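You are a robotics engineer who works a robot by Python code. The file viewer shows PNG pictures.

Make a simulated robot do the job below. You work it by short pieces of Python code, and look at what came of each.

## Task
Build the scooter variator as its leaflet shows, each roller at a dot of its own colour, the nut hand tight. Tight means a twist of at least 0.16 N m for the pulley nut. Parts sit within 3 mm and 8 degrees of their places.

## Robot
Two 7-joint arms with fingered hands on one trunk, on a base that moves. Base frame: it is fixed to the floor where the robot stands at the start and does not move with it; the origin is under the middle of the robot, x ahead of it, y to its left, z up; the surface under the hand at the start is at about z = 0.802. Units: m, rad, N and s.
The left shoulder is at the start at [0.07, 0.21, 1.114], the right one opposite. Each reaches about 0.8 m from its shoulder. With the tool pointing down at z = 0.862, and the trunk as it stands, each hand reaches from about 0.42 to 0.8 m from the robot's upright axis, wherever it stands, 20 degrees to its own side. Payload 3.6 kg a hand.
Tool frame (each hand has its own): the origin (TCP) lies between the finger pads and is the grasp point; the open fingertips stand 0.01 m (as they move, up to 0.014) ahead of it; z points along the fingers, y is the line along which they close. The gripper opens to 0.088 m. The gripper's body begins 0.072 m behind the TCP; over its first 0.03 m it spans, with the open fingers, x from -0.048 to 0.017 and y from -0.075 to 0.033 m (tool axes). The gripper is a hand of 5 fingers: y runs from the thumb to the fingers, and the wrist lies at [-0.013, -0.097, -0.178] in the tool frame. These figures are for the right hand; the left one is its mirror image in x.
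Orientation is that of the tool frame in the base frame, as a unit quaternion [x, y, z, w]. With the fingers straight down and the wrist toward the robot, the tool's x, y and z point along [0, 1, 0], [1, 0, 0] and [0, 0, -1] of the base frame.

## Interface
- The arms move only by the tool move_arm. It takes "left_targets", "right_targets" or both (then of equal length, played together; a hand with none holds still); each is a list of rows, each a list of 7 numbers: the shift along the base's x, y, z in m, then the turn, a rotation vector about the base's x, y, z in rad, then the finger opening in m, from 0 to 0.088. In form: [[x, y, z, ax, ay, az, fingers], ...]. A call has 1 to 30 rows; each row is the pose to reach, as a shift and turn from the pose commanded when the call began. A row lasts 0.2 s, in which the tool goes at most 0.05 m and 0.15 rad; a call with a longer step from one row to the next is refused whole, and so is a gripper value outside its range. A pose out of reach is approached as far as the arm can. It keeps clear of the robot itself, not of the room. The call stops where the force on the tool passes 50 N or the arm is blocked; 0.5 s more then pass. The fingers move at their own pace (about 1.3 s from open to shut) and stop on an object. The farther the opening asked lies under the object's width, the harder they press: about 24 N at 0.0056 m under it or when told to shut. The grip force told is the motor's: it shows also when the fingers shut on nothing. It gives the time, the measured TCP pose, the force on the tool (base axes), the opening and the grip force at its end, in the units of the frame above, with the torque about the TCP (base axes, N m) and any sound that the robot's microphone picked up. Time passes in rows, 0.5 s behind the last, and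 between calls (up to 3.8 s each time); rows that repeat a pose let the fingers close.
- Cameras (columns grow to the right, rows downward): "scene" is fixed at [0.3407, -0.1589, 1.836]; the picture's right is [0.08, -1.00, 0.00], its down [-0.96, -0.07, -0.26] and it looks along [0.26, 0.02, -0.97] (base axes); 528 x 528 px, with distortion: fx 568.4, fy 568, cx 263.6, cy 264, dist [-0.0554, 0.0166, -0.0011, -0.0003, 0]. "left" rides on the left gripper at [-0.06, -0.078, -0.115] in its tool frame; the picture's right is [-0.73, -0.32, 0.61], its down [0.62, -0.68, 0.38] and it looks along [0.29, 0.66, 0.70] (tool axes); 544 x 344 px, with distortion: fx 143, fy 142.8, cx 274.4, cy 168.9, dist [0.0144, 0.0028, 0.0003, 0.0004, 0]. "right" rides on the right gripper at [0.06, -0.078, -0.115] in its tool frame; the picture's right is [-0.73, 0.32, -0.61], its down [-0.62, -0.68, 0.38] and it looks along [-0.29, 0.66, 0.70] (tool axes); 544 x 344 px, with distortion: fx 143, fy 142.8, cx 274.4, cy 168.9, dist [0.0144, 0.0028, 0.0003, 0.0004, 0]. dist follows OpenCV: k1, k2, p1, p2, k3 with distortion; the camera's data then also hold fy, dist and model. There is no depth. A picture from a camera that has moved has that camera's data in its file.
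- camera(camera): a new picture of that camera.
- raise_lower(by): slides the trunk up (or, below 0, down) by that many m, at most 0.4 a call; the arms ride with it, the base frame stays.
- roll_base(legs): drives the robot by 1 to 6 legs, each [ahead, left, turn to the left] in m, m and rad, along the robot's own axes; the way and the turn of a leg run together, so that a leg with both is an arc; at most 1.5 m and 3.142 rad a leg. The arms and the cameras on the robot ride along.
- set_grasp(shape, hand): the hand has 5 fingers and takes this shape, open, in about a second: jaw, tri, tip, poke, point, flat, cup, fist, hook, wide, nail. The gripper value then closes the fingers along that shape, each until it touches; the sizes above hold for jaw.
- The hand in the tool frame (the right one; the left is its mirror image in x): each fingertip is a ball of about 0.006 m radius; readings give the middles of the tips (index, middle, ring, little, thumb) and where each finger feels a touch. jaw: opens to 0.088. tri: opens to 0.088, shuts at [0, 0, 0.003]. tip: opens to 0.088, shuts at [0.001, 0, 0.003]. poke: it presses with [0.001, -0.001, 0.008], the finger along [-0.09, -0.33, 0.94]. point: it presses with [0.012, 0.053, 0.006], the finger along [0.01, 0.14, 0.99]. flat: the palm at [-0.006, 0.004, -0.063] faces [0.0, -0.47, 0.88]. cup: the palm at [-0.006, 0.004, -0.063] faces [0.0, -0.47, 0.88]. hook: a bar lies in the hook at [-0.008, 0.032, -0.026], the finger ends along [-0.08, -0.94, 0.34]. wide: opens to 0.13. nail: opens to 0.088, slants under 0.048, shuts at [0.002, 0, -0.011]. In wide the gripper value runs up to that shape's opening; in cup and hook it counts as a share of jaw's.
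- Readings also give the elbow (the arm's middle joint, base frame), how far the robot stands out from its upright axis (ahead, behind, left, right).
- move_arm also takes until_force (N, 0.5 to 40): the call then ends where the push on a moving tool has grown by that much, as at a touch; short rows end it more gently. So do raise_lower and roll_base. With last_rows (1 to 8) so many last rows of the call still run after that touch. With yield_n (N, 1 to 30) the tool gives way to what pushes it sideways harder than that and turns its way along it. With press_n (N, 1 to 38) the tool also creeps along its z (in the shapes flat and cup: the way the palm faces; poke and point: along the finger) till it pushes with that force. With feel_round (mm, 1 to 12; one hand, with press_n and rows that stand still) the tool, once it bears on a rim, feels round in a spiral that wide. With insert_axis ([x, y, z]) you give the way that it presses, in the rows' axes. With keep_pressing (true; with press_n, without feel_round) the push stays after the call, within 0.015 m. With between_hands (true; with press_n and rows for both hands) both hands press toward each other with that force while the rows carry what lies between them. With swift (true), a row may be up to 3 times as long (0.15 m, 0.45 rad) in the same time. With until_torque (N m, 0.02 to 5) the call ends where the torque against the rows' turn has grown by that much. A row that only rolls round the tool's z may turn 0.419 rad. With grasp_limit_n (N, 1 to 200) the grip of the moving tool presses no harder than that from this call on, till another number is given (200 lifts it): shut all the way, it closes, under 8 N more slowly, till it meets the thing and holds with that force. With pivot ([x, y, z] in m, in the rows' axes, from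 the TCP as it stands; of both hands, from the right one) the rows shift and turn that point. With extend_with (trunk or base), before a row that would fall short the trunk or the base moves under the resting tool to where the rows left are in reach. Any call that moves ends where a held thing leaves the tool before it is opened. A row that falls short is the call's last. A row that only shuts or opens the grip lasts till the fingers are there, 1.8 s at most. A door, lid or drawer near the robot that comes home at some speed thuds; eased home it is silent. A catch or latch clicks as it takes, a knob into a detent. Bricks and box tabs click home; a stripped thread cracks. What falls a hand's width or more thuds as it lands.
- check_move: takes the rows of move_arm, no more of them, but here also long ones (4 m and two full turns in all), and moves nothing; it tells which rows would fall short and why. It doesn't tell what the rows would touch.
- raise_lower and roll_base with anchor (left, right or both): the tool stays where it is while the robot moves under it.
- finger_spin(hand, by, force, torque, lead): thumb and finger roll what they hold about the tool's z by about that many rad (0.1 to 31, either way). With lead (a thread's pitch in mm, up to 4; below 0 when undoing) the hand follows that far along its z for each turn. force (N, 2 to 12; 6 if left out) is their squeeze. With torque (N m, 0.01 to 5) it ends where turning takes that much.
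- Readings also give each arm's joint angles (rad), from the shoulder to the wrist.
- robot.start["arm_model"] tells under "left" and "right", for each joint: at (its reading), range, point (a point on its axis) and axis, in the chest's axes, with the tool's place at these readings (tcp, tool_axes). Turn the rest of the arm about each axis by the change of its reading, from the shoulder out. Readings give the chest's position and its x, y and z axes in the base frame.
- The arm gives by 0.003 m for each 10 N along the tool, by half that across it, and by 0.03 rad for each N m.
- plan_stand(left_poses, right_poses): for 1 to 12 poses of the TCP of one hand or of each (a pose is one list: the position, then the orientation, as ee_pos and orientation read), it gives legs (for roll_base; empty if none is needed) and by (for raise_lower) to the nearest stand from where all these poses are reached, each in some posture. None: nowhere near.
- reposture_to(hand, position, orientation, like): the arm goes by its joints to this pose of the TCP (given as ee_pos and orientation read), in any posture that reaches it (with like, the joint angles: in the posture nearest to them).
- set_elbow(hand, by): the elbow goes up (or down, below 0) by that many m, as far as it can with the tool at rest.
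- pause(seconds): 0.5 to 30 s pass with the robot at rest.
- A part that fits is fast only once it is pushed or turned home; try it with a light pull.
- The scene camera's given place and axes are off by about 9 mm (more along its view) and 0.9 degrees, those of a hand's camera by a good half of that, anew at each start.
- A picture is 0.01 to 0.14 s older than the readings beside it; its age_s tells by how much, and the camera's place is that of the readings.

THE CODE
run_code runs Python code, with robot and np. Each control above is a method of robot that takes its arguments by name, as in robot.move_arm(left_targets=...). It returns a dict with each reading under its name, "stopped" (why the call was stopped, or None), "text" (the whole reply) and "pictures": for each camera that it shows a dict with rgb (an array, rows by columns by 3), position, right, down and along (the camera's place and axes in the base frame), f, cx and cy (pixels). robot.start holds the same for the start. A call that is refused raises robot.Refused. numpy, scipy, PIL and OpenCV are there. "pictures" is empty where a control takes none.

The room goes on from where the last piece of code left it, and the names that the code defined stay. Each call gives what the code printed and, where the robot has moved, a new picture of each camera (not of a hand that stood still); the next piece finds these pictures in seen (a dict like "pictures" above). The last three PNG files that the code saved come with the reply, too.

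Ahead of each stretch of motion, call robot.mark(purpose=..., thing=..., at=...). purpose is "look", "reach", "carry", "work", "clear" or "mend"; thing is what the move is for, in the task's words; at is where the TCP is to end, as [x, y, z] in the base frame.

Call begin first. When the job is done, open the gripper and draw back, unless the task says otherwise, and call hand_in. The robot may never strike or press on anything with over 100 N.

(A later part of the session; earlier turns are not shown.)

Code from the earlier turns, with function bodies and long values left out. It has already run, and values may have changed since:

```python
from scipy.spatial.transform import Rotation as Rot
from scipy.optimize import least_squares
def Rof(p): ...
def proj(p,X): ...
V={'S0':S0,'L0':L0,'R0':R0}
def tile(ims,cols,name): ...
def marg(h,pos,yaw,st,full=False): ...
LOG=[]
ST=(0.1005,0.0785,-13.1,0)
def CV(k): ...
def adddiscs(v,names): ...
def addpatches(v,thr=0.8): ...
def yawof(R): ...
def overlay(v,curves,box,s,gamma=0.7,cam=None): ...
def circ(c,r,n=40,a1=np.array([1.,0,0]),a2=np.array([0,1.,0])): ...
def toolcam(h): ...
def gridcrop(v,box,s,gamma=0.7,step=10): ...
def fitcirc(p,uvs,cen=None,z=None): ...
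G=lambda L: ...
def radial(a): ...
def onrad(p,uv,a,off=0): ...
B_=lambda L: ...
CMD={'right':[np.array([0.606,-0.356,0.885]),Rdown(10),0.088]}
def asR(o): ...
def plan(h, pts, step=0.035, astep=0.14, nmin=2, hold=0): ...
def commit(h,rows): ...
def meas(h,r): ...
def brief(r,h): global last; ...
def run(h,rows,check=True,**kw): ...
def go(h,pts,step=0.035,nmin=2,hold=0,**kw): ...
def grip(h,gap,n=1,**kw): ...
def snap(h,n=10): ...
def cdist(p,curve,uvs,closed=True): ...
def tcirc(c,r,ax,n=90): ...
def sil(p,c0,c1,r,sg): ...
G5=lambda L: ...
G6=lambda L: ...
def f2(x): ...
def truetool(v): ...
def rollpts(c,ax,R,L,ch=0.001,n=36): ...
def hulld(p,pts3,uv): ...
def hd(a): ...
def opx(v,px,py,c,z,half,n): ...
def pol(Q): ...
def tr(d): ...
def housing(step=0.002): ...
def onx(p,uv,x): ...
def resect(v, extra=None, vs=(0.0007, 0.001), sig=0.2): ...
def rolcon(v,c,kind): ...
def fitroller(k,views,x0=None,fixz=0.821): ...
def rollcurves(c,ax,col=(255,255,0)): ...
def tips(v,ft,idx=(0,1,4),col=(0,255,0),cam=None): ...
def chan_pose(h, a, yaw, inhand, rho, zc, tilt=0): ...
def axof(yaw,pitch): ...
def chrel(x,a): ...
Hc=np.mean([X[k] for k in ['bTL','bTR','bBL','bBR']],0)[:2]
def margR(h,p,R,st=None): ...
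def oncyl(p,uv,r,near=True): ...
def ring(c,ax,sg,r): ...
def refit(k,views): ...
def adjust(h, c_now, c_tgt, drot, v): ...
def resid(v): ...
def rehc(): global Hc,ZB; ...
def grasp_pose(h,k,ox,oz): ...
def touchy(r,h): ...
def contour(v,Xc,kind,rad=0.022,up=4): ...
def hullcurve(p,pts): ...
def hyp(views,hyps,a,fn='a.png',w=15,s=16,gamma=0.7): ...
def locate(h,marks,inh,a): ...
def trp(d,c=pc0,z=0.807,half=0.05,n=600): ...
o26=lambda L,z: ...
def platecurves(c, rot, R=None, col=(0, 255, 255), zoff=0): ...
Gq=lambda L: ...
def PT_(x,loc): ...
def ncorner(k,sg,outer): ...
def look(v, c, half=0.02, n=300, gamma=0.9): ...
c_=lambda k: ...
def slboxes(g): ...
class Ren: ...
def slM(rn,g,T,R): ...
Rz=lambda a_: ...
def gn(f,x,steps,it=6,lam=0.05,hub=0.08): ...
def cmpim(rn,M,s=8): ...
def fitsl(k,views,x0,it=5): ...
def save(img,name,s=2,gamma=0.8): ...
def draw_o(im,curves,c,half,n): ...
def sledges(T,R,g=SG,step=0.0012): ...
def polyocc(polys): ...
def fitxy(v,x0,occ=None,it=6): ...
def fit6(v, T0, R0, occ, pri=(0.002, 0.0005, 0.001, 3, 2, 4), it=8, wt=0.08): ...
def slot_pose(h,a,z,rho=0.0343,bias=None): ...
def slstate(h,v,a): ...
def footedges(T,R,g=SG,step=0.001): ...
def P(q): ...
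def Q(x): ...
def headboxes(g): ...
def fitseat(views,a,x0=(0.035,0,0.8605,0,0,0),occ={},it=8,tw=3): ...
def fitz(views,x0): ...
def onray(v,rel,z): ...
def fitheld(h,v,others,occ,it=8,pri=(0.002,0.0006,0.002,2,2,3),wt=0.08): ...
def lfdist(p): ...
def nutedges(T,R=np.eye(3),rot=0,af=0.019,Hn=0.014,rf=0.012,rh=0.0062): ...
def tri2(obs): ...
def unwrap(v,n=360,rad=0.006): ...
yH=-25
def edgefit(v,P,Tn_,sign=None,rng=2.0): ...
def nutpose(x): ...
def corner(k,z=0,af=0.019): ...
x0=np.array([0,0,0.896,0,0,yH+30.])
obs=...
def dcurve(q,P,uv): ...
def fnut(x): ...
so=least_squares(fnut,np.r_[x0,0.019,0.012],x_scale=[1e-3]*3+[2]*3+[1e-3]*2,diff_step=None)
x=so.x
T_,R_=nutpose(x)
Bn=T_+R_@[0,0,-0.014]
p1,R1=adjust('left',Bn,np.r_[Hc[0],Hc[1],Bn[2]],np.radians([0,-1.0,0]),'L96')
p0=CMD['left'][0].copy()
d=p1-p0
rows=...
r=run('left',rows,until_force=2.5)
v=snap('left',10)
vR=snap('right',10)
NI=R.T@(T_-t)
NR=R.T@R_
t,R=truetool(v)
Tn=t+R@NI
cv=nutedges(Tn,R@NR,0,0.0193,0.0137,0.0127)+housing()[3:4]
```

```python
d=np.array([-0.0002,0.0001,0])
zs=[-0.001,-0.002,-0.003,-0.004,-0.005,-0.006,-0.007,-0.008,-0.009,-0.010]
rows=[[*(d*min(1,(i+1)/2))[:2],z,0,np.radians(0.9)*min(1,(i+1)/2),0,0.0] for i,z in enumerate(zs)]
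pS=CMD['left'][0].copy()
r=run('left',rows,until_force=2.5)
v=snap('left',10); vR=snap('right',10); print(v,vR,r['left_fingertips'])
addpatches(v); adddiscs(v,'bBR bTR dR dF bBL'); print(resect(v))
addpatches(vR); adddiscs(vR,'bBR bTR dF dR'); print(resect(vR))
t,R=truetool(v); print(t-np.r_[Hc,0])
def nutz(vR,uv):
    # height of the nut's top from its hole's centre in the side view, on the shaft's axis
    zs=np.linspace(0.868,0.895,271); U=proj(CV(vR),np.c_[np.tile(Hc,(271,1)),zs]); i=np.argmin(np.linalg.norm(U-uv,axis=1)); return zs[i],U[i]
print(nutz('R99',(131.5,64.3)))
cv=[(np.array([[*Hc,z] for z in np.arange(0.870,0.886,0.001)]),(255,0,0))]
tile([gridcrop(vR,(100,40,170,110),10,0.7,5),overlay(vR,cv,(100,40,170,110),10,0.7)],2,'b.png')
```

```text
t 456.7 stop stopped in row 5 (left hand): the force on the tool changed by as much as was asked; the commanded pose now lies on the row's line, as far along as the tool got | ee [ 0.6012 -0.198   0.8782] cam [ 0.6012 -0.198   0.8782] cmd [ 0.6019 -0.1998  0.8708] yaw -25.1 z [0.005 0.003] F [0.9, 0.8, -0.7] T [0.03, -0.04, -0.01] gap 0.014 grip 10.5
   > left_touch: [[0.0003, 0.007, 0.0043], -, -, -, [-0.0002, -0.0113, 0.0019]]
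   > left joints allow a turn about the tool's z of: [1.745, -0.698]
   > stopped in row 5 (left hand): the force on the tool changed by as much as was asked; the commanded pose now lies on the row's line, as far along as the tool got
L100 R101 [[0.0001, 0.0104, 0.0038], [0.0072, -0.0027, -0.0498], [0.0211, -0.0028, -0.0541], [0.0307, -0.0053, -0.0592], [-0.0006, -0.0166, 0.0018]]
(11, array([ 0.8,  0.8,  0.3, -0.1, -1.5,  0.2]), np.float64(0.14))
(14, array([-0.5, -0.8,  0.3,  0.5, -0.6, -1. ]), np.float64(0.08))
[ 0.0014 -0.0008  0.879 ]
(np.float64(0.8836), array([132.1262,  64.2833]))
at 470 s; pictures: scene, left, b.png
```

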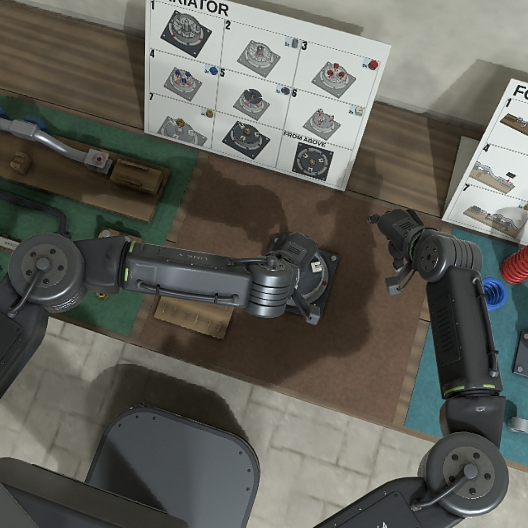

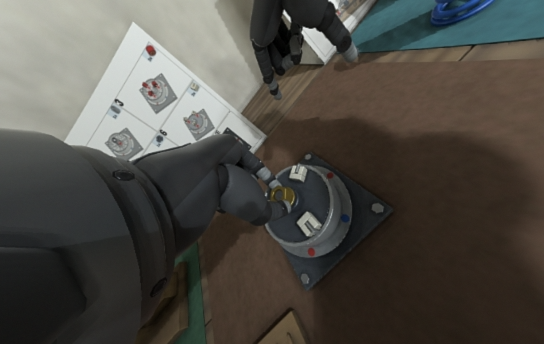

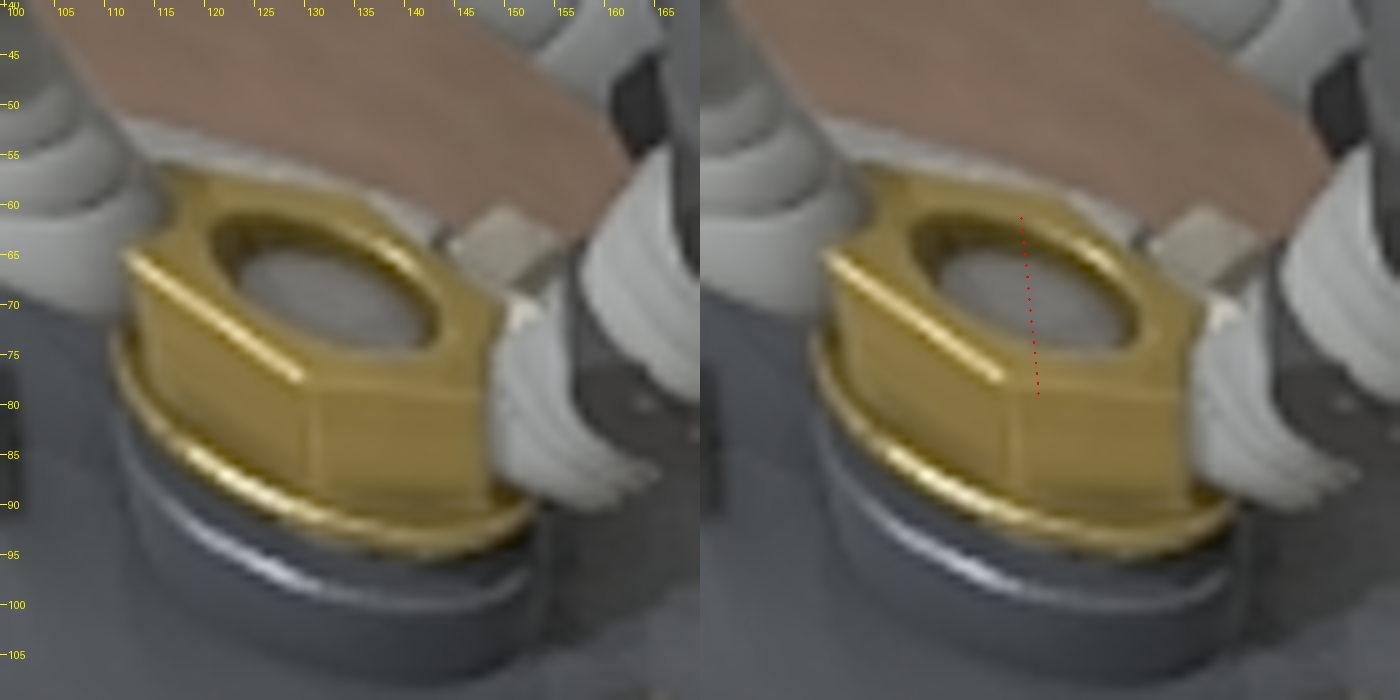

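```python
CMD['left'][0][2]=0.8775
robot.mark(purpose='work',thing='pulley nut',at=[float(Hc[0]),float(Hc[1]),0.873])
r=robot.finger_spin(hand='left',by=12.6,force=6,torque=0.1,lead=1.5)
brief(r,'left'); print(r['left_fingertips'])
v=snap('left',8); vR=snap('right',10); print(v,vR)
addpatches(vR); adddiscs(vR,'bBR bTR dF dR'); print(resect(vR))
tile([gridcrop(vR,(100,40,170,110),10,0.7,5),gridcrop(v,(258,172,308,222),14,0.8,5)],2,'b.png')
```

```text
t 512.6 stop None | ee [ 0.6018 -0.1995  0.8772] cam [ 0.6018 -0.1995  0.8772] cmd [ 0.6019 -0.1998  0.8775] yaw -25.1 z [0.002 0.004] F [-0.1, -0.5, 0.1] T [0.02, -0.02, 0.0] gap 0.0223 grip 0.0
   > fingers rolled: 12.584
   > strokes: 21
[[-0.0011, 0.016, 0.0034], [0.0069, -0.0037, -0.0428], [0.0206, -0.0055, -0.0503], [0.0312, -0.0061, -0.0558], [0.0006, -0.0201, 0.0024]]
L102 R103
(14, array([-0.5, -0.8,  0.2,  0.5, -0.6, -1. ]), np.float64(0.08))
at 524 s; pictures: scene, left, b.png
```

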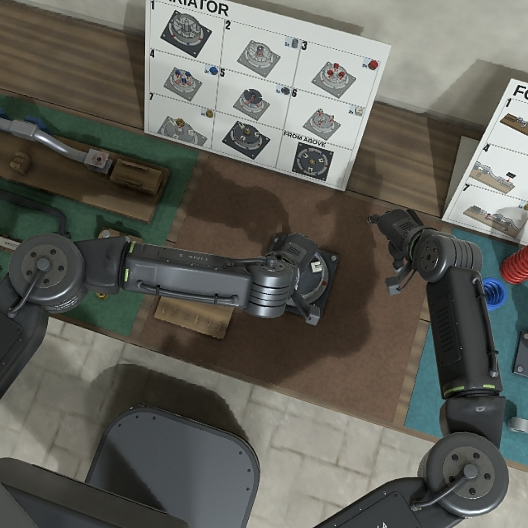

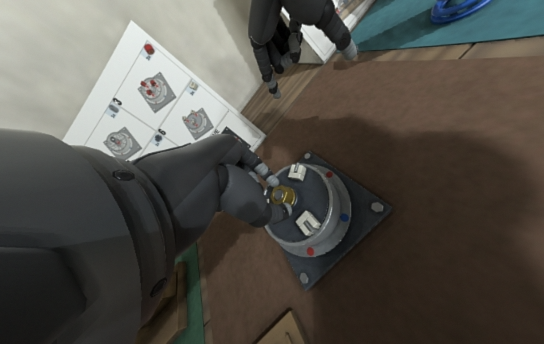

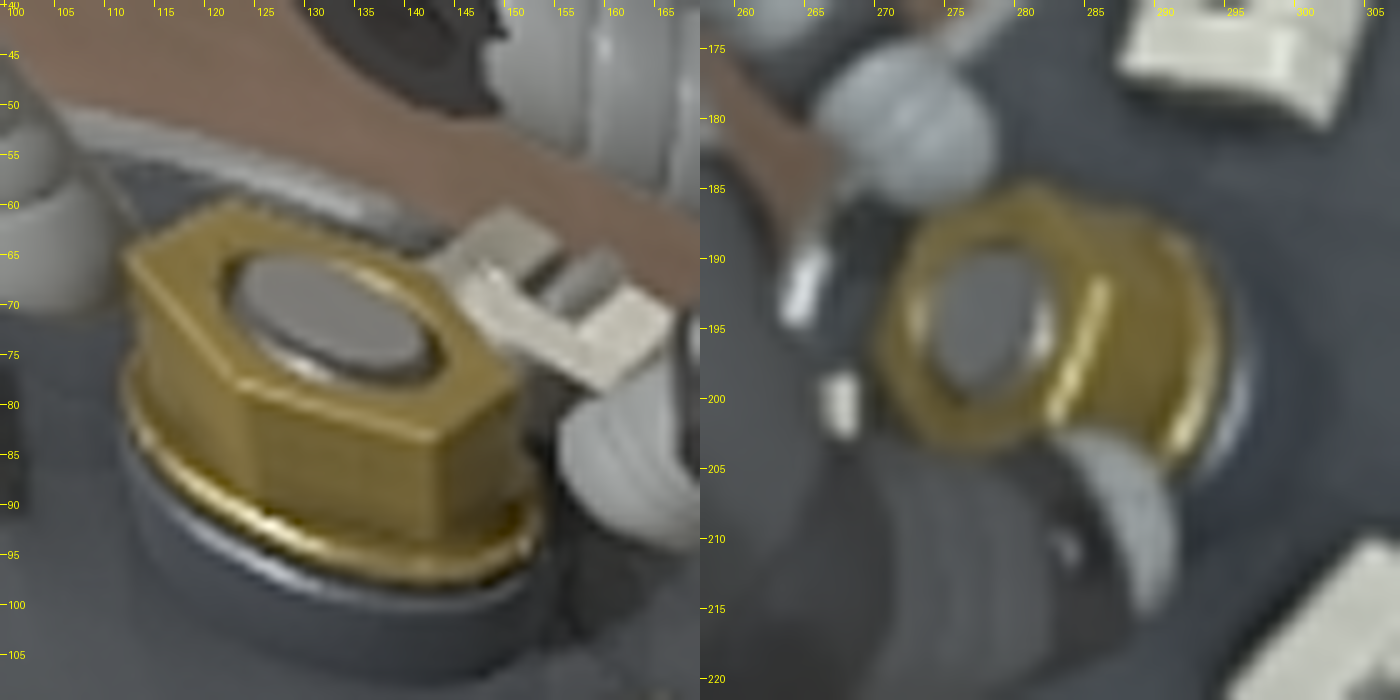

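```python
r=robot.finger_spin(hand='left',by=18,force=8,torque=0.25,lead=1.5)
brief(r,'left'); print(r['left_fingertips'])
v=snap('left',8); vR=snap('right',10); print(v,vR)
addpatches(vR); adddiscs(vR,'bBR bTR dF dR'); print(resect(vR))
tile([gridcrop(vR,(100,40,170,110),10,0.7,5),gridcrop(v,(258,172,308,222),14,0.8,5)],2,'b.png')
```

```text
t 642.6 stop the grip shut on nothing | ee [ 0.581  -0.1837  0.8738] cam [ 0.581  -0.1837  0.8738] cmd [ 0.6019 -0.1998  0.8775] yaw -89.5 z [-0.016 -0.01 ] F [-1.2, 1.0, 0.2] T [-0.01, -0.05, -0.02] gap 0.0 grip 23.4
   > left_mean force: [-3.01, 3.58, 0.05]
   > fingers rolled: 14.05
   > strokes: 23
   > stopped: the grip shut on nothing
[[-0.0056, -0.0193, -0.0076], [0.0075, 0.001, -0.0472], [0.0215, -0.0039, -0.0547], [0.0313, -0.0039, -0.0593], [0.0023, 0.0124, -0.0049]]
L104 R105
(14, array([-0.5, -0.8,  0.2,  0.5, -0.6, -1. ]), np.float64(0.08))
at 654 s; pictures: scene, left, b.png
```

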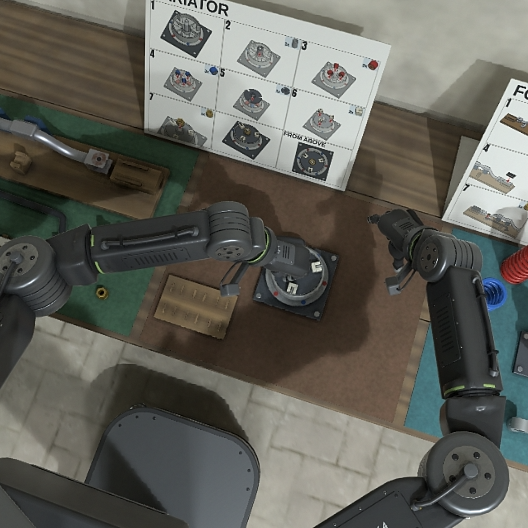

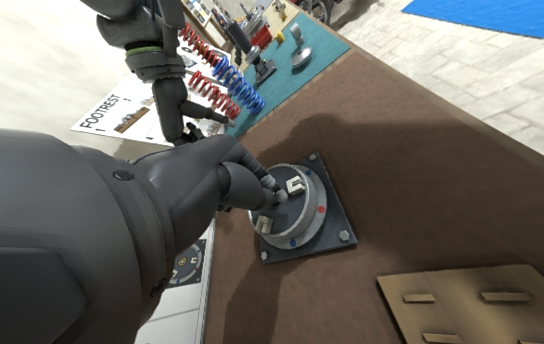

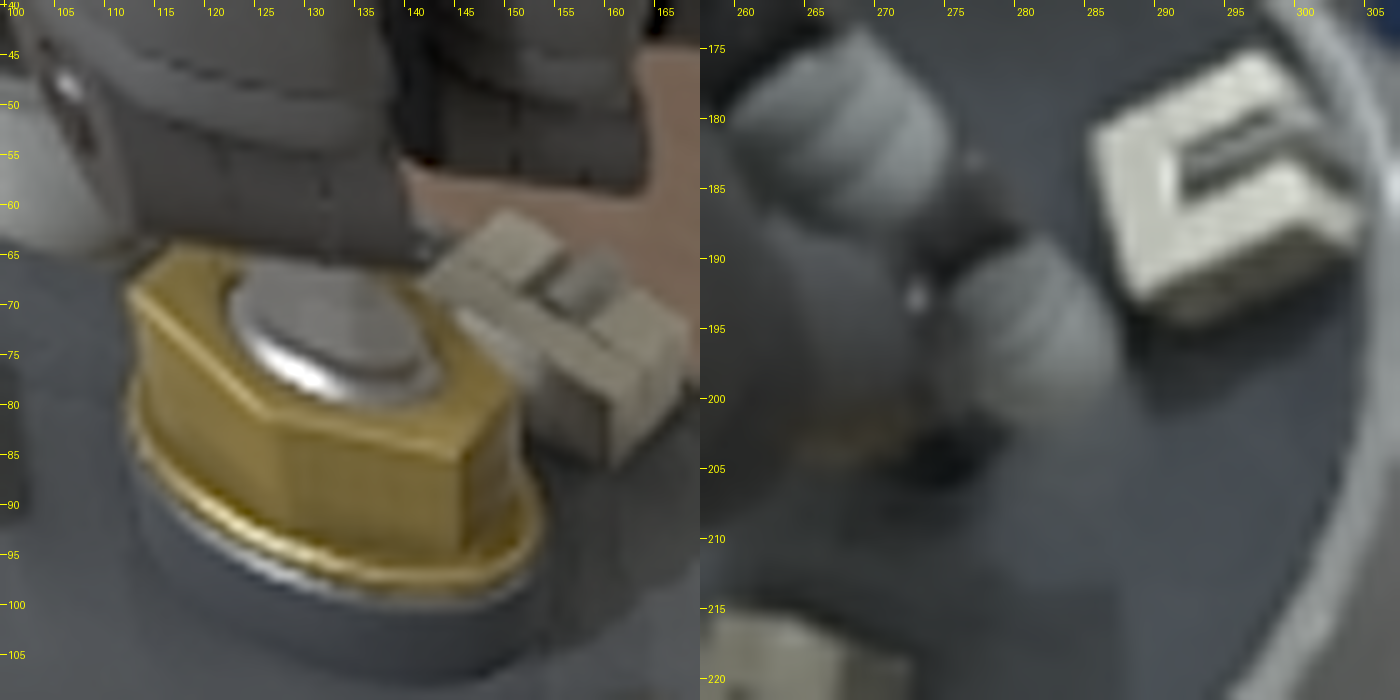

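```python
print(r['text'][:2500])
save(V['R105']['rgb'],'a.png',2)
print(addpatches('L104')); adddiscs('L104','bBL bBR bTL dL dF dFL'); print(resect('L104'),resid('L104')); t,R=truetool('L104'); print(t,t-np.r_[Hc,0],R.T@(np.r_[Hc,0.8757]-t))
tile([gridcrop(q,(20,20,220,170),4,0.7,10) for q in ('R93','R105')],2,'b.png')
```

```text
time: 642.6
left_ee_pos: [0.581, -0.1837, 0.8738]
left_orientation: [1.0, 0.004, -0.008, 0.005]
left_force: [-1.2, 1.0, 0.2]
left_mean force: [-3.01, 3.58, 0.05]
left_ft_torque: [-0.01, -0.05, -0.02]
left_finger_gap: 0.0
left_finger_force: 23.4
left_shape: tip
left_fingertips: [[-0.0056, -0.0193, -0.0076], [0.0075, 0.001, -0.0472], [0.0215, -0.0039, -0.0547], [0.0313, -0.0039, -0.0593], [0.0023, 0.0124, -0.0049]]
left_joint angles: [1.278, 0.072, -1.358, 1.237, 1.398, -1.009, -0.25]
left_elbow: [0.5054, 0.1958, 1.037]
right_ee_pos: [0.6552, -0.3449, 0.8848]
right_orientation: [0.5, 0.866, 0.003, -0.001]
right_force: [-0.2, -0.2, -0.1]
right_mean force: [0.17, 0.03, -0.16]
right_ft_torque: [0.03, 0.02, 0.03]
right_finger_gap: 0.0755
right_finger_force: 0.0
right_shape: tip
right_fingertips: [[0.0006, 0.0491, 0.002], [-0.0072, -0.0024, -0.0398], [-0.0207, -0.0058, -0.0464], [-0.0309, -0.007, -0.0519], [-0.0004, -0.0509, 0.0006]]
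right_joint angles: [1.6, 0.864, -1.829, 1.197, 2.04, -0.787, -0.614]
right_elbow: [0.2859, -0.3979, 1.1229]
trunk travel left (down, up): [-0.66, 0.28]
robot x, y, heading: [0.099, 0.079, -0.229]
stands out: [0.686, 0.267, 0.271, 0.495]
chest position: [0.104, 0.0776, 1.123]
chest axes: [[0.9742, -0.2256, -0.0034], [0.2256, 0.9742, 0.0014], [0.003, -0.0022, 1.0]]
fingers rolled: 14.05
strokes: 23
stopped: the grip shut on nothing
[]
(6, array([ 0.5,  0.4,  1.3,  0.1, -0.3,  0.2]), np.float64(0.09)) {'bTL': (-0.02, 0.21), 'bBL': (-0.08, 0.06), 'bBR': (0.13, -0.03), 'dL': (-0.01, 0.03), 'dF': (0.0, -0.09), 'dFL': (-0.05, -0.14)}
[ 0.5826 -0.1812  0.8754] [-0.0177  0.016   0.8754] [ 0.0176  0.0161 -0.0004]
at 654 s; pictures: a.png, b.png
```

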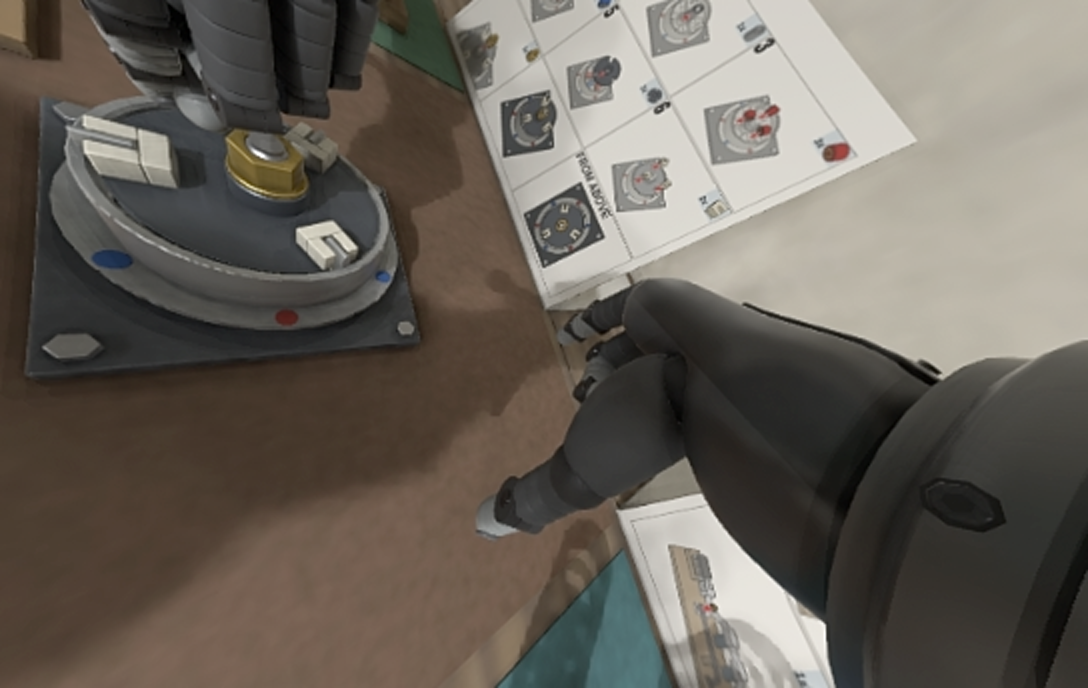

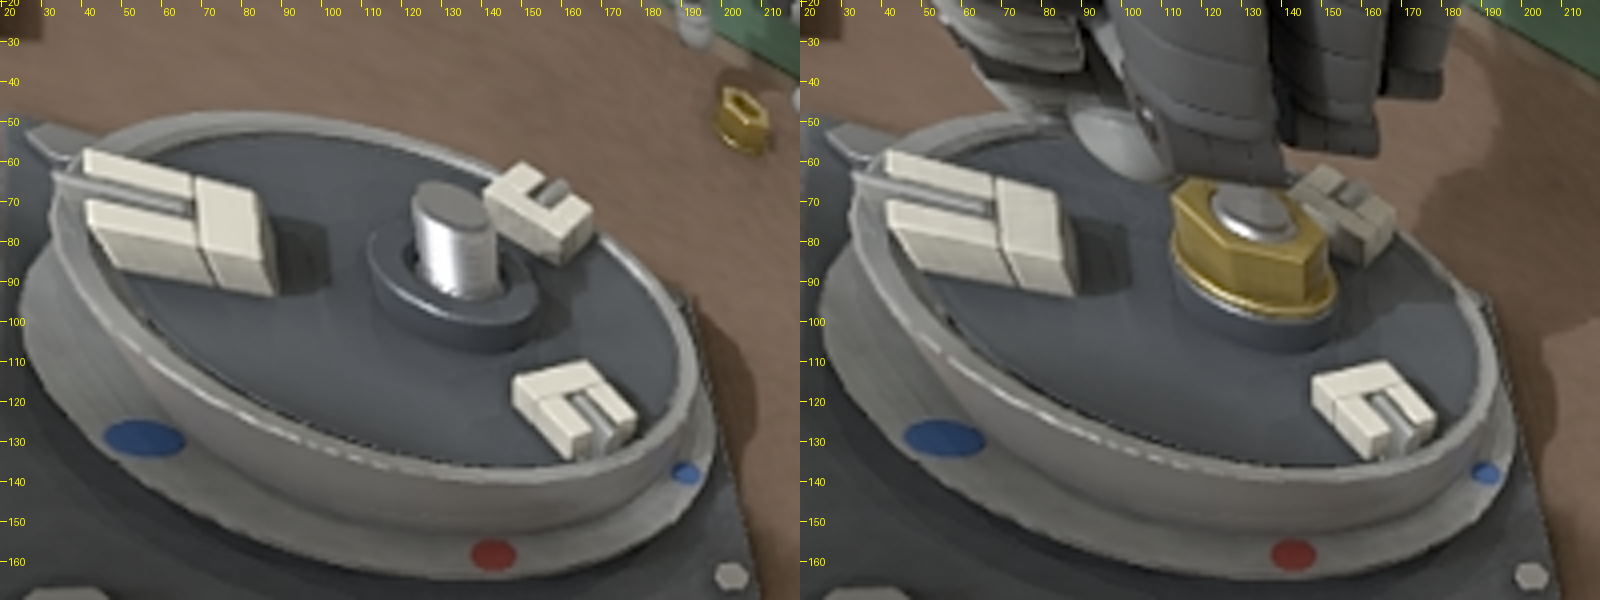

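```python
tile([gridcrop(q,(106,54,158,110),14,0.7,5) for q in ('R103','R105')],2,'a.png')
tile([gridcrop(q,(106,54,158,110),14,0.7,5) for q in ('R93','R101')],2,'b.png')
```

```text
at 654 s; pictures: a.png, b.png
```

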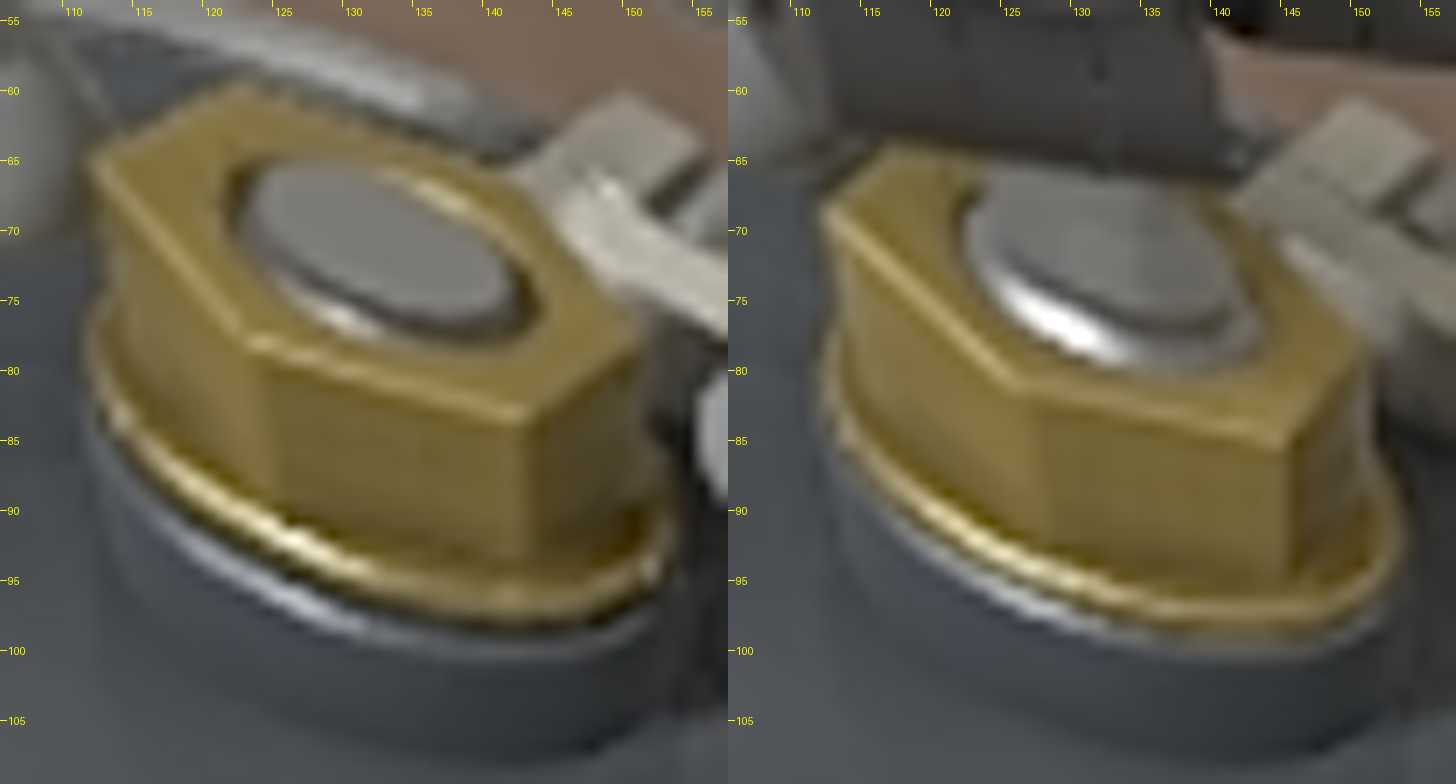

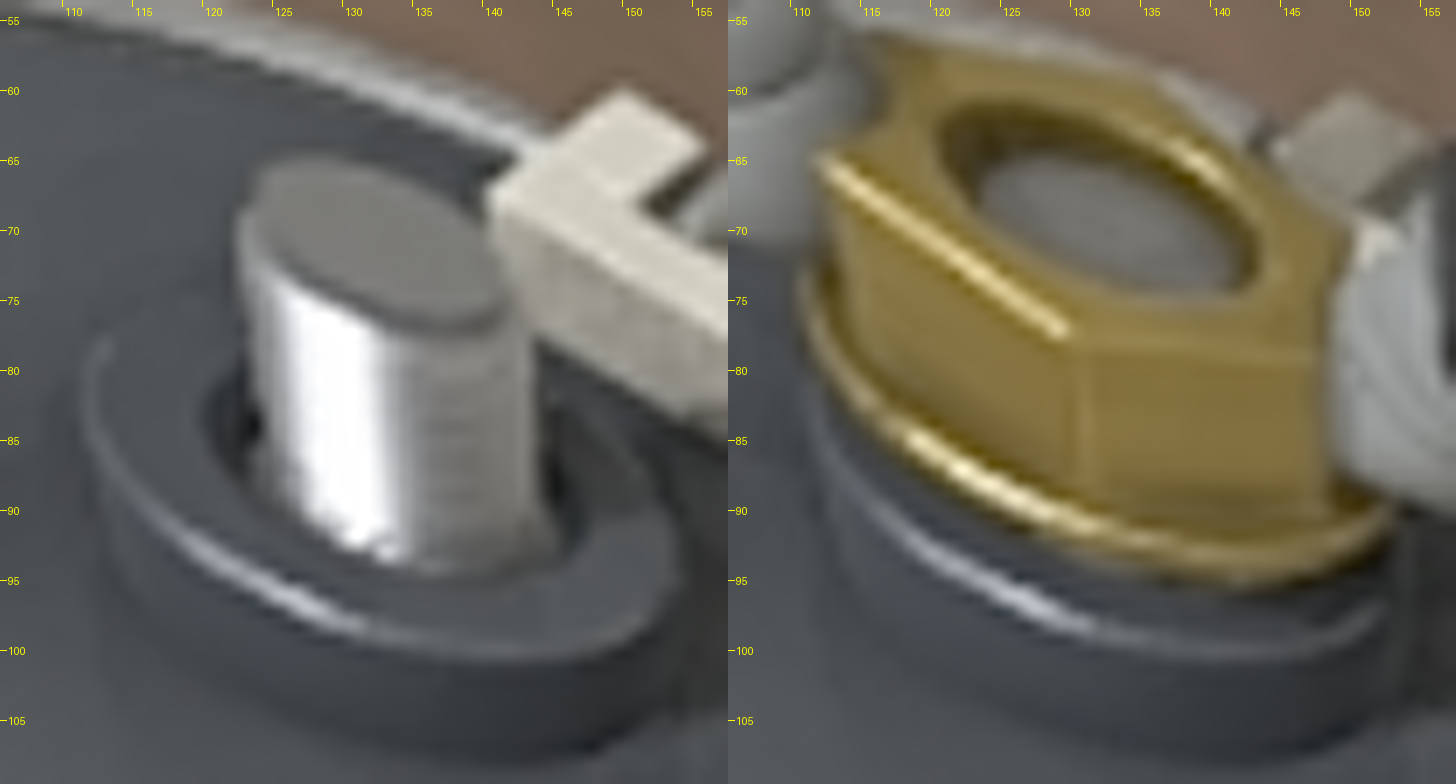

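```python
def fithex(q,pts):
    p=CV(q); best=None
    for r0 in (0,20,40):
        def f(x):
            C=np.array([np.r_[Hc+x[2:4],x[0]]+Rz(x[1])@corner(k,0,0.0191) for k in range(6)]); U=proj(p,C)
            return np.r_[np.concatenate([U[np.argmin(np.linalg.norm(U-np.array(u),axis=1))]-u for u in pts]),(x[2:4]-[-0.0002,0])/0.0002]
        so=least_squares(f,[0.877,r0,0,0],x_scale=[1e-3,2,1e-3,1e-3])
        if best is None or so.cost<best.cost: best=so
    print(q,'top %.4f corner at %.1f'%(best.x[0],best.x[1]%60),best.x[2:].round(4),np.sqrt(np.mean(best.fun**2)).round(2)); return best.x
fithex('R101',[(112,64.8),(130.4,77.7),(148.5,79),(135.5,58.7),(115.5,56)])
fithex('R103',[(112,65.3),(123.3,78.3),(143,83.4),(151.2,77),(122.5,59.8),(142,66.3)])
xn=fithex('R105',[(112.3,68.3),(126.3,81),(145.3,85.2),(151.2,78)])
for y_ in (-10,-20,-30,-40,-60,-80,-100): print(y_,round(marg('left',np.r_[Hc,0.874],y_,ST),2),round(marg('right',np.r_[Hc,0.874],y_+90,ST),2))
```

```text
R101 top 0.8804 corner at 5.4 [-0. -0.] 0.49
R103 top 0.8768 corner at 44.5 [-0.0001 -0.    ] 0.45
R105 top 0.8753 corner at 52.8 [-0.0001 -0.    ] 0.32
-10 0.18 0.4
-20 0.25 0.53
-30 0.31 0.62
-40 0.37 0.66
-60 0.43 0.7
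-80 0.42 0.61
-100 0.35 0.44
at 654 s; pictures: none, as the robot has not moved
```

```python
seen_=set()
for q in LOG:
    for h in ('left','right'):
        sh=q.get(h+'_shape'); g=q.get(h+'_finger_gap')
        key=(h,sh,round(g*200) if g is not None else None)
        if sh!='tip' and key not in seen_ and h+'_fingertips' in q:
            seen_.add(key); print(q['time'],h,sh,g,q[h+'_finger_force'],q[h+'_fingertips'])
```

```text
2.0 left jaw 0.0877 0.0 [[-0.0051, 0.0486, 0.0024], [0.0087, 0.0506, 0.0032], [0.0229, 0.0495, -0.0008], [0.0362, 0.0483, -0.0166], [0.001, -0.0501, 0.0013]]
2.0 right jaw 0.0875 0.3 [[0.0046, 0.0492, 0.0024], [-0.0091, 0.0496, 0.0033], [-0.0241, 0.05, -0.0006], [-0.0357, 0.0481, -0.0165], [-0.0002, -0.0502, 0.0011]]
2.9 right tri 0.0862 0.0 [[0.0069, 0.0482, 0.0019], [-0.0071, 0.0499, 0.003], [-0.0207, -0.0064, -0.0422], [-0.0312, -0.0068, -0.0459], [-0.0002, -0.0502, 0.0011]]
7.9 right tri 0.0385 0.1 [[0.0066, 0.025, 0.0028], [-0.0072, 0.0249, 0.0033], [-0.0212, -0.0058, -0.0472], [-0.0312, -0.0073, -0.0521], [-0.0001, -0.0252, 0.0018]]
9.5 right tri 0.0181 6.9 [[0.0079, 0.0117, 0.0021], [-0.0079, 0.0139, 0.0024], [-0.0212, -0.0061, -0.0474], [-0.0306, -0.0072, -0.0528], [0.0, -0.0164, 0.002]]
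12.0 right tri 0.0156 12.0 [[0.0063, 0.01, 0.0032], [-0.0079, 0.0139, 0.0024], [-0.0208, -0.0039, -0.055], [-0.0312, -0.0042, -0.0596], [0.0, -0.0159, 0.0023]]
94.4 right tri 0.0327 4.4 [[0.0067, 0.0212, 0.0031], [-0.0078, 0.0211, 0.0019], [-0.0217, -0.0057, -0.0487], [-0.0306, -0.0062, -0.0532], [-0.0003, -0.0189, 0.0024]]
103.4 right tri 0.0323 0.0 [[0.0077, 0.0221, 0.002], [-0.007, 0.0222, 0.0043], [-0.021, -0.0045, -0.0479], [-0.0314, -0.0065, -0.0545], [0.0005, -0.0218, 0.0019]]
at 654 s; pictures: none, as the robot has not moved
```

```python
t,R=truetool('L104')
CMD['left']=[t-np.array([0.0,0.0024,0.0014]),Rot.from_quat(r['left_orientation']).as_matrix(),0.0]
p0=CMD['left'][0].copy(); yT=-37.2
pT=np.r_[Hc,0.8735]-np.array([-0.0004,0.0022,0.0014])
robot.mark(purpose='mend',thing='pulley nut',at=[float(q) for q in pT])
r=go('left',[(p0+[-0.001,0.001,0.014],CMD['left'][1],0.0),(p0+[0.005,-0.005,0.026],-72,0.02),(pT+[0,0,0.024],yT,0.04)],step=0.015)
r=robot.set_grasp(shape='tri',hand='left'); CMD['left'][2]=0.088; brief(r,'left'); print(r['left_fingertips'])
v=snap('left',10); vR=snap('right',8); print(v,vR)
addpatches(v); adddiscs(v,'bBR bTR dR dF bBL'); print(resect(v),resid(v))
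t,R=truetool(v); print(t-np.r_[Hc,0],yawof(R),R[:,2])
cv=nutedges(np.r_[Hc,0.8753],rot=52.8)
tile([gridcrop(v,(262,165,332,235),10,0.8,5),overlay(v,cv,(262,165,332,235),10,0.8)],2,'a.png')
tile([gridcrop(vR,(20,20,220,170),5,0.7,10)],1,'b.png')
```

```text
t 658.6 stop None | ee [ 0.6012 -0.1988  0.8966] cam [ 0.6012 -0.1988  0.8966] cmd [ 0.6007 -0.1994  0.8961] yaw -37.0 z [-0.007  0.005] F [-0.7, 0.8, -0.3] T [0.0, 0.04, 0.0] gap 0.0355 grip 0.1
   > left joints allow a turn about the tool's z of: [1.396, -0.873]
t 659.9 stop None | ee [ 0.6012 -0.1989  0.8967] cam [ 0.6012 -0.1989  0.8967] cmd [ 0.6007 -0.1994  0.8961] yaw -37.1 z [-0.006  0.008] F [-0.5, 0.3, 0.1] T [-0.03, -0.02, 0.02] gap 0.0801 grip 0.1
[[-0.0071, 0.0484, 0.0032], [0.008, 0.0437, 0.0045], [0.021, -0.0063, -0.0472], [0.0311, -0.0075, -0.0517], [0.0, -0.0496, 0.0012]]
L106 R107
(8, array([ 1. ,  1.3, -0.3,  0.1, -0.2,  0.6]), np.float64(0.13)) {'bTR': (0.2, 0.06), 'bBL': (-0.09, -0.07), 'bBR': (0.1, -0.03), 'dF': (0.03, -0.13), 'dR': (-0.26, 0.36)}
[0.0003 0.0005 0.8974] -37.2250104808237 [-0.0046  0.0069 -1.    ]
at 672 s; pictures: scene, left, a.png, b.png
```

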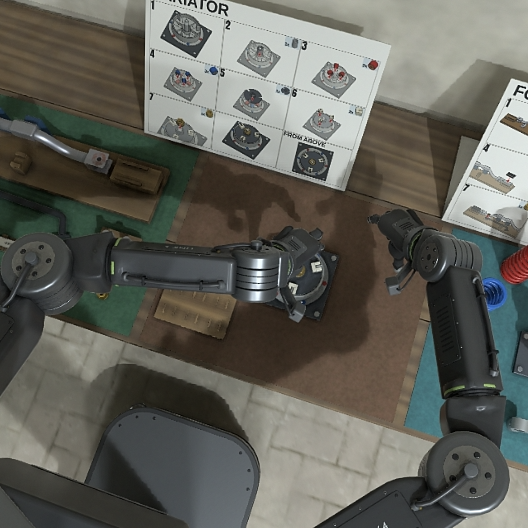

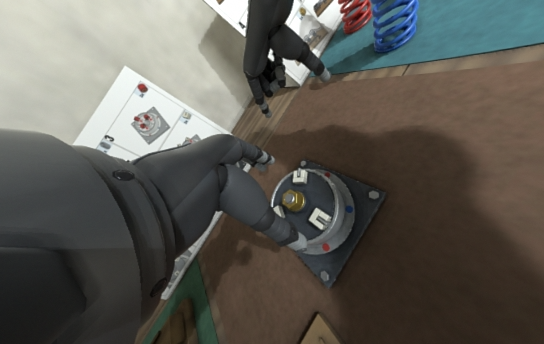

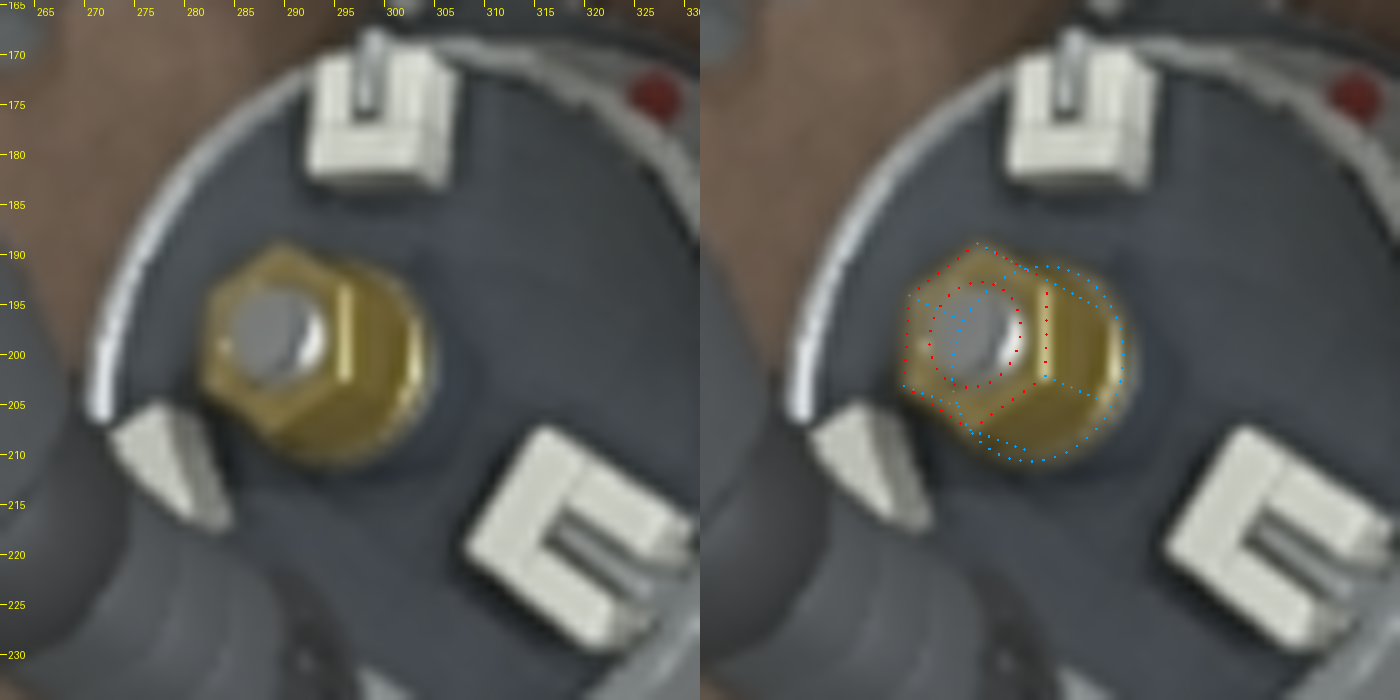

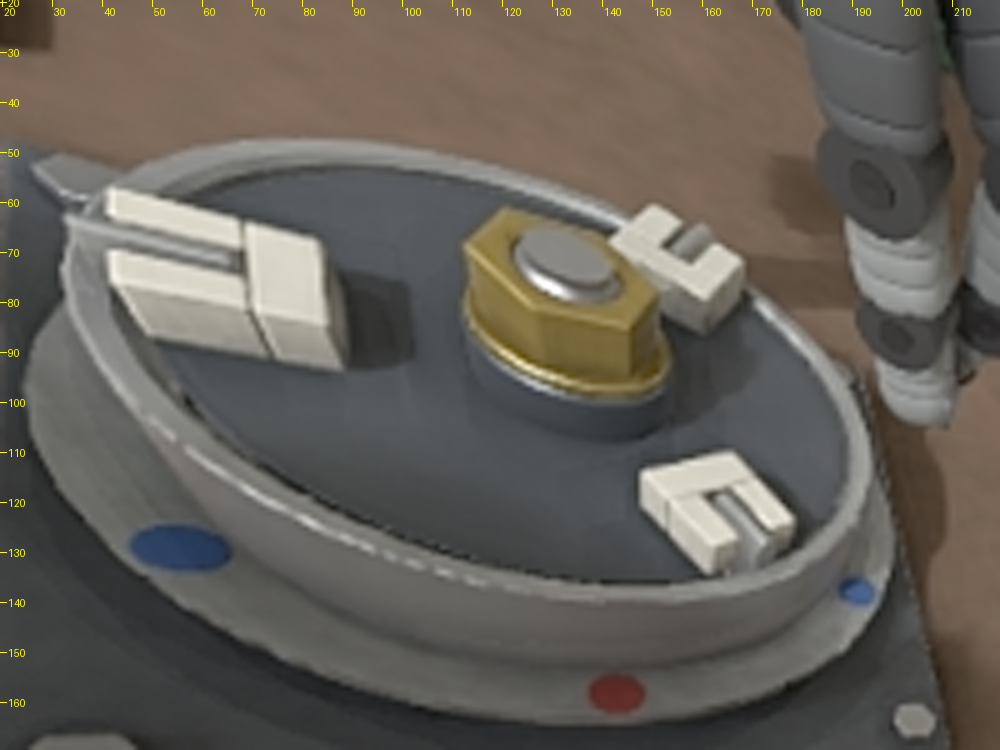

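```python
p0=CMD['left'][0].copy(); p1=p0+[-0.0004,-0.0004,-0.0236]
robot.mark(purpose='reach',thing='pulley nut',at=[float(q) for q in p1])
r=go('left',[(p0+[-0.0003,-0.0003,-0.012],yT,0.04),(p1,yT,0.030)],step=0.008,until_force=4)
if r['stopped'] is None:
    r=grip('left',0.0,grasp_limit_n=20)
print(r['left_fingertips'])
v=snap('left',10); vR=snap('right',8); print(v,vR)
addpatches(v); adddiscs(v,'bBR bTR dR dF bBL'); print(resect(v))
t,R=truetool(v); print(t-np.r_[Hc,0],yawof(R),R[:,2])
tile([gridcrop(v,(252,165,312,225),11,0.8,5),gridcrop(vR,(90,40,180,120),8,0.7,10)],2,'a.png')
```

```text
t 674.8 stop None | ee [ 0.6001 -0.1994  0.8742] cam [ 0.6001 -0.1994  0.8742] cmd [ 0.6003 -0.1998  0.8725] yaw -37.1 z [-0.006  0.008] F [-0.9, 0.4, 0.2] T [0.02, -0.01, -0.01] gap 0.0298 grip 0.1
   > left joints allow a turn about the tool's z of: [1.396, -0.873]
t 676.9 stop None | ee [ 0.5992 -0.1999  0.8732] cam [ 0.5992 -0.1999  0.8732] cmd [ 0.6003 -0.1998  0.8725] yaw -37.1 z [-0.005  0.006] F [-2.0, 0.5, -1.1] T [0.0, -0.06, 0.03] gap 0.0108 grip 20.4
   > left_mean force: [0.01, -0.43, 0.16]
   > left_touch: [[-0.0069, 0.0071, 0.0034], [0.0044, 0.0089, 0.0037], -, -, [-0.0005, -0.0096, 0.002]]
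   > left joints allow a turn about the tool's z of: [1.396, -0.873]
[[-0.0103, 0.0079, 0.003], [0.008, 0.0121, 0.0026], [0.0209, -0.0057, -0.0504], [0.03, -0.0057, -0.0561], [0.0, -0.0125, 0.0012]]
L108 R109
(8, array([ 0.8,  0.5,  0.8, -0.6, -1.3,  2.6]), np.float64(0.16))
[-0.0012 -0.0014  0.8739] -37.50531703940605 [-0.0048  0.0051 -1.    ]
at 689 s; pictures: scene, left, a.png
```

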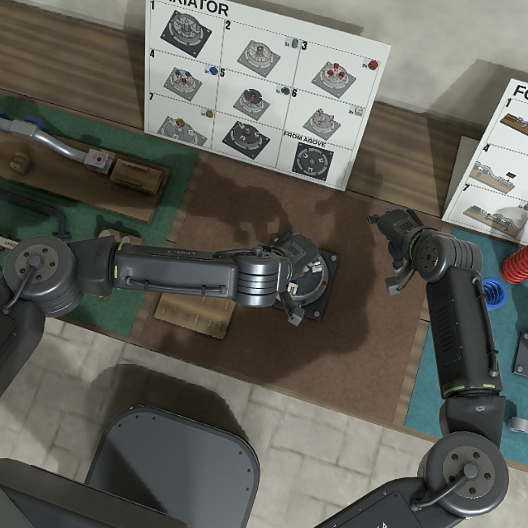

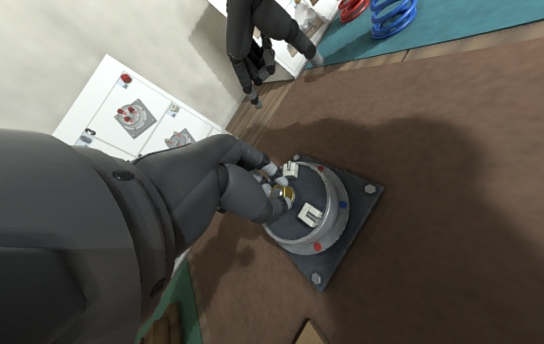

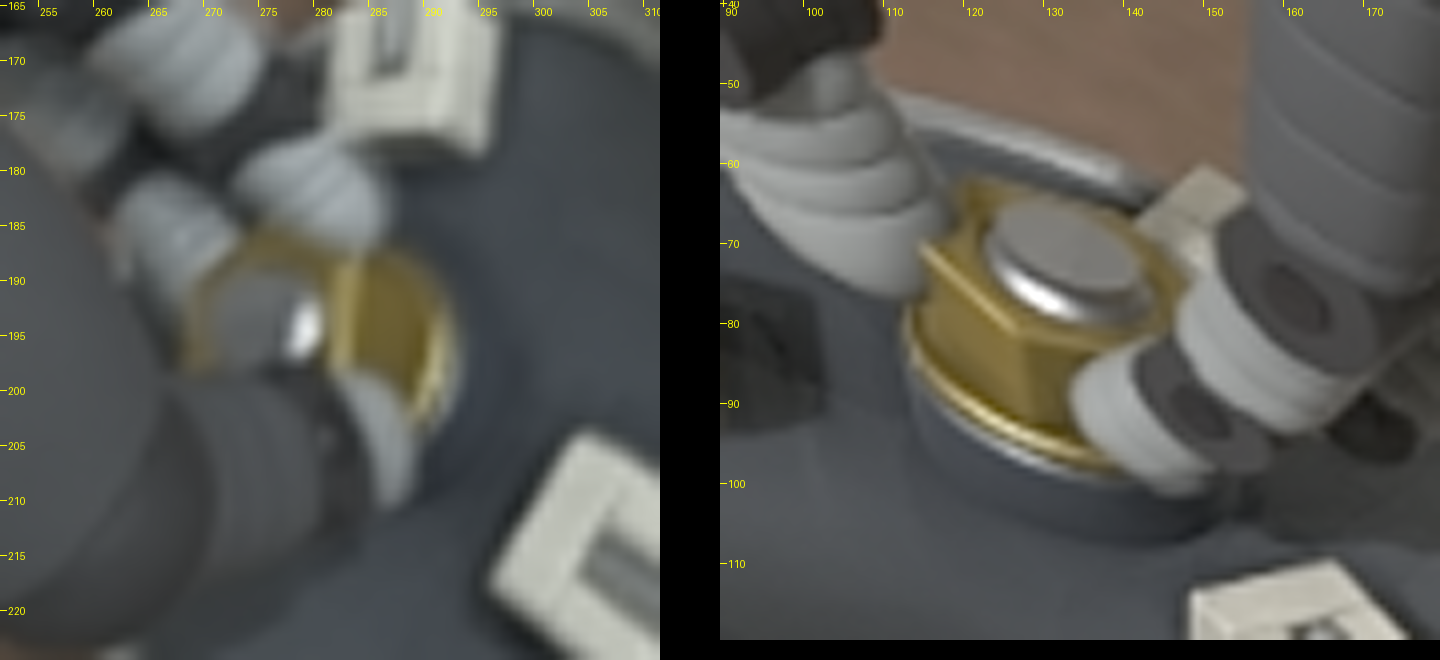

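```python
robot.mark(purpose='work',thing='pulley nut',at=[float(Hc[0]),float(Hc[1]),0.8735])
rows=[[0,0,0,0,0,-0.03*(i+1),0.0] for i in range(16)]
r=robot.move_arm(left_targets=rows,until_torque=0.22,pivot=[0.001,0.0012,0]); brief(r,'left'); print(r['left_fingertips'])
v=snap('left',8); vR=snap('right',8); print(v,vR)
addpatches(v); adddiscs(v,'bBR bTR dR dF bBL'); print(resect(v))
t,R=truetool(v); print(t-np.r_[Hc,0],yawof(R),R[:,2])
tile([gridcrop(v,(252,165,312,225),11,0.8,5),gridcrop(vR,(90,40,180,120),8,0.7,10)],2,'a.png')
```

```text
t 693.8 stop stopped in row 14 (left hand): the torque grew by the amount asked; the commanded pose is now the measured one | ee [ 0.6044 -0.1998  0.8747] cam [ 0.6044 -0.1998  0.8747] cmd [ 0.6003 -0.1998  0.8725] yaw -58.0 z [0.01  0.009] F [8.8, -7.9, 2.5] T [0.0, -0.06, 0.08] gap 0.0057 grip 20.0
   > left_touch: [[-0.0091, 0.0054, 0.0027], -, -, -, [0.0062, 0.0039, 0.0001]]
   > left joints allow a turn about the tool's z of: [1.047, -1.222]
   > stopped in row 14 (left hand): the torque grew by the amount asked; the commanded pose is now the measured one
[[-0.0106, 0.0067, 0.0026], [0.0063, 0.0085, 0.0034], [0.0205, -0.0046, -0.0546], [0.0301, -0.0046, -0.0599], [0.0076, 0.0042, -0.0048]]
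L110 R111
(4, array([ 1.2,  1. ,  1.5, -0.1, -1.1,  0.1]), np.float64(0.17))
[ 0.0038 -0.0008  0.8767] -58.01804477656724 [ 0.0094  0.0055 -0.9999]
at 705 s; pictures: scene, left, a.png
```

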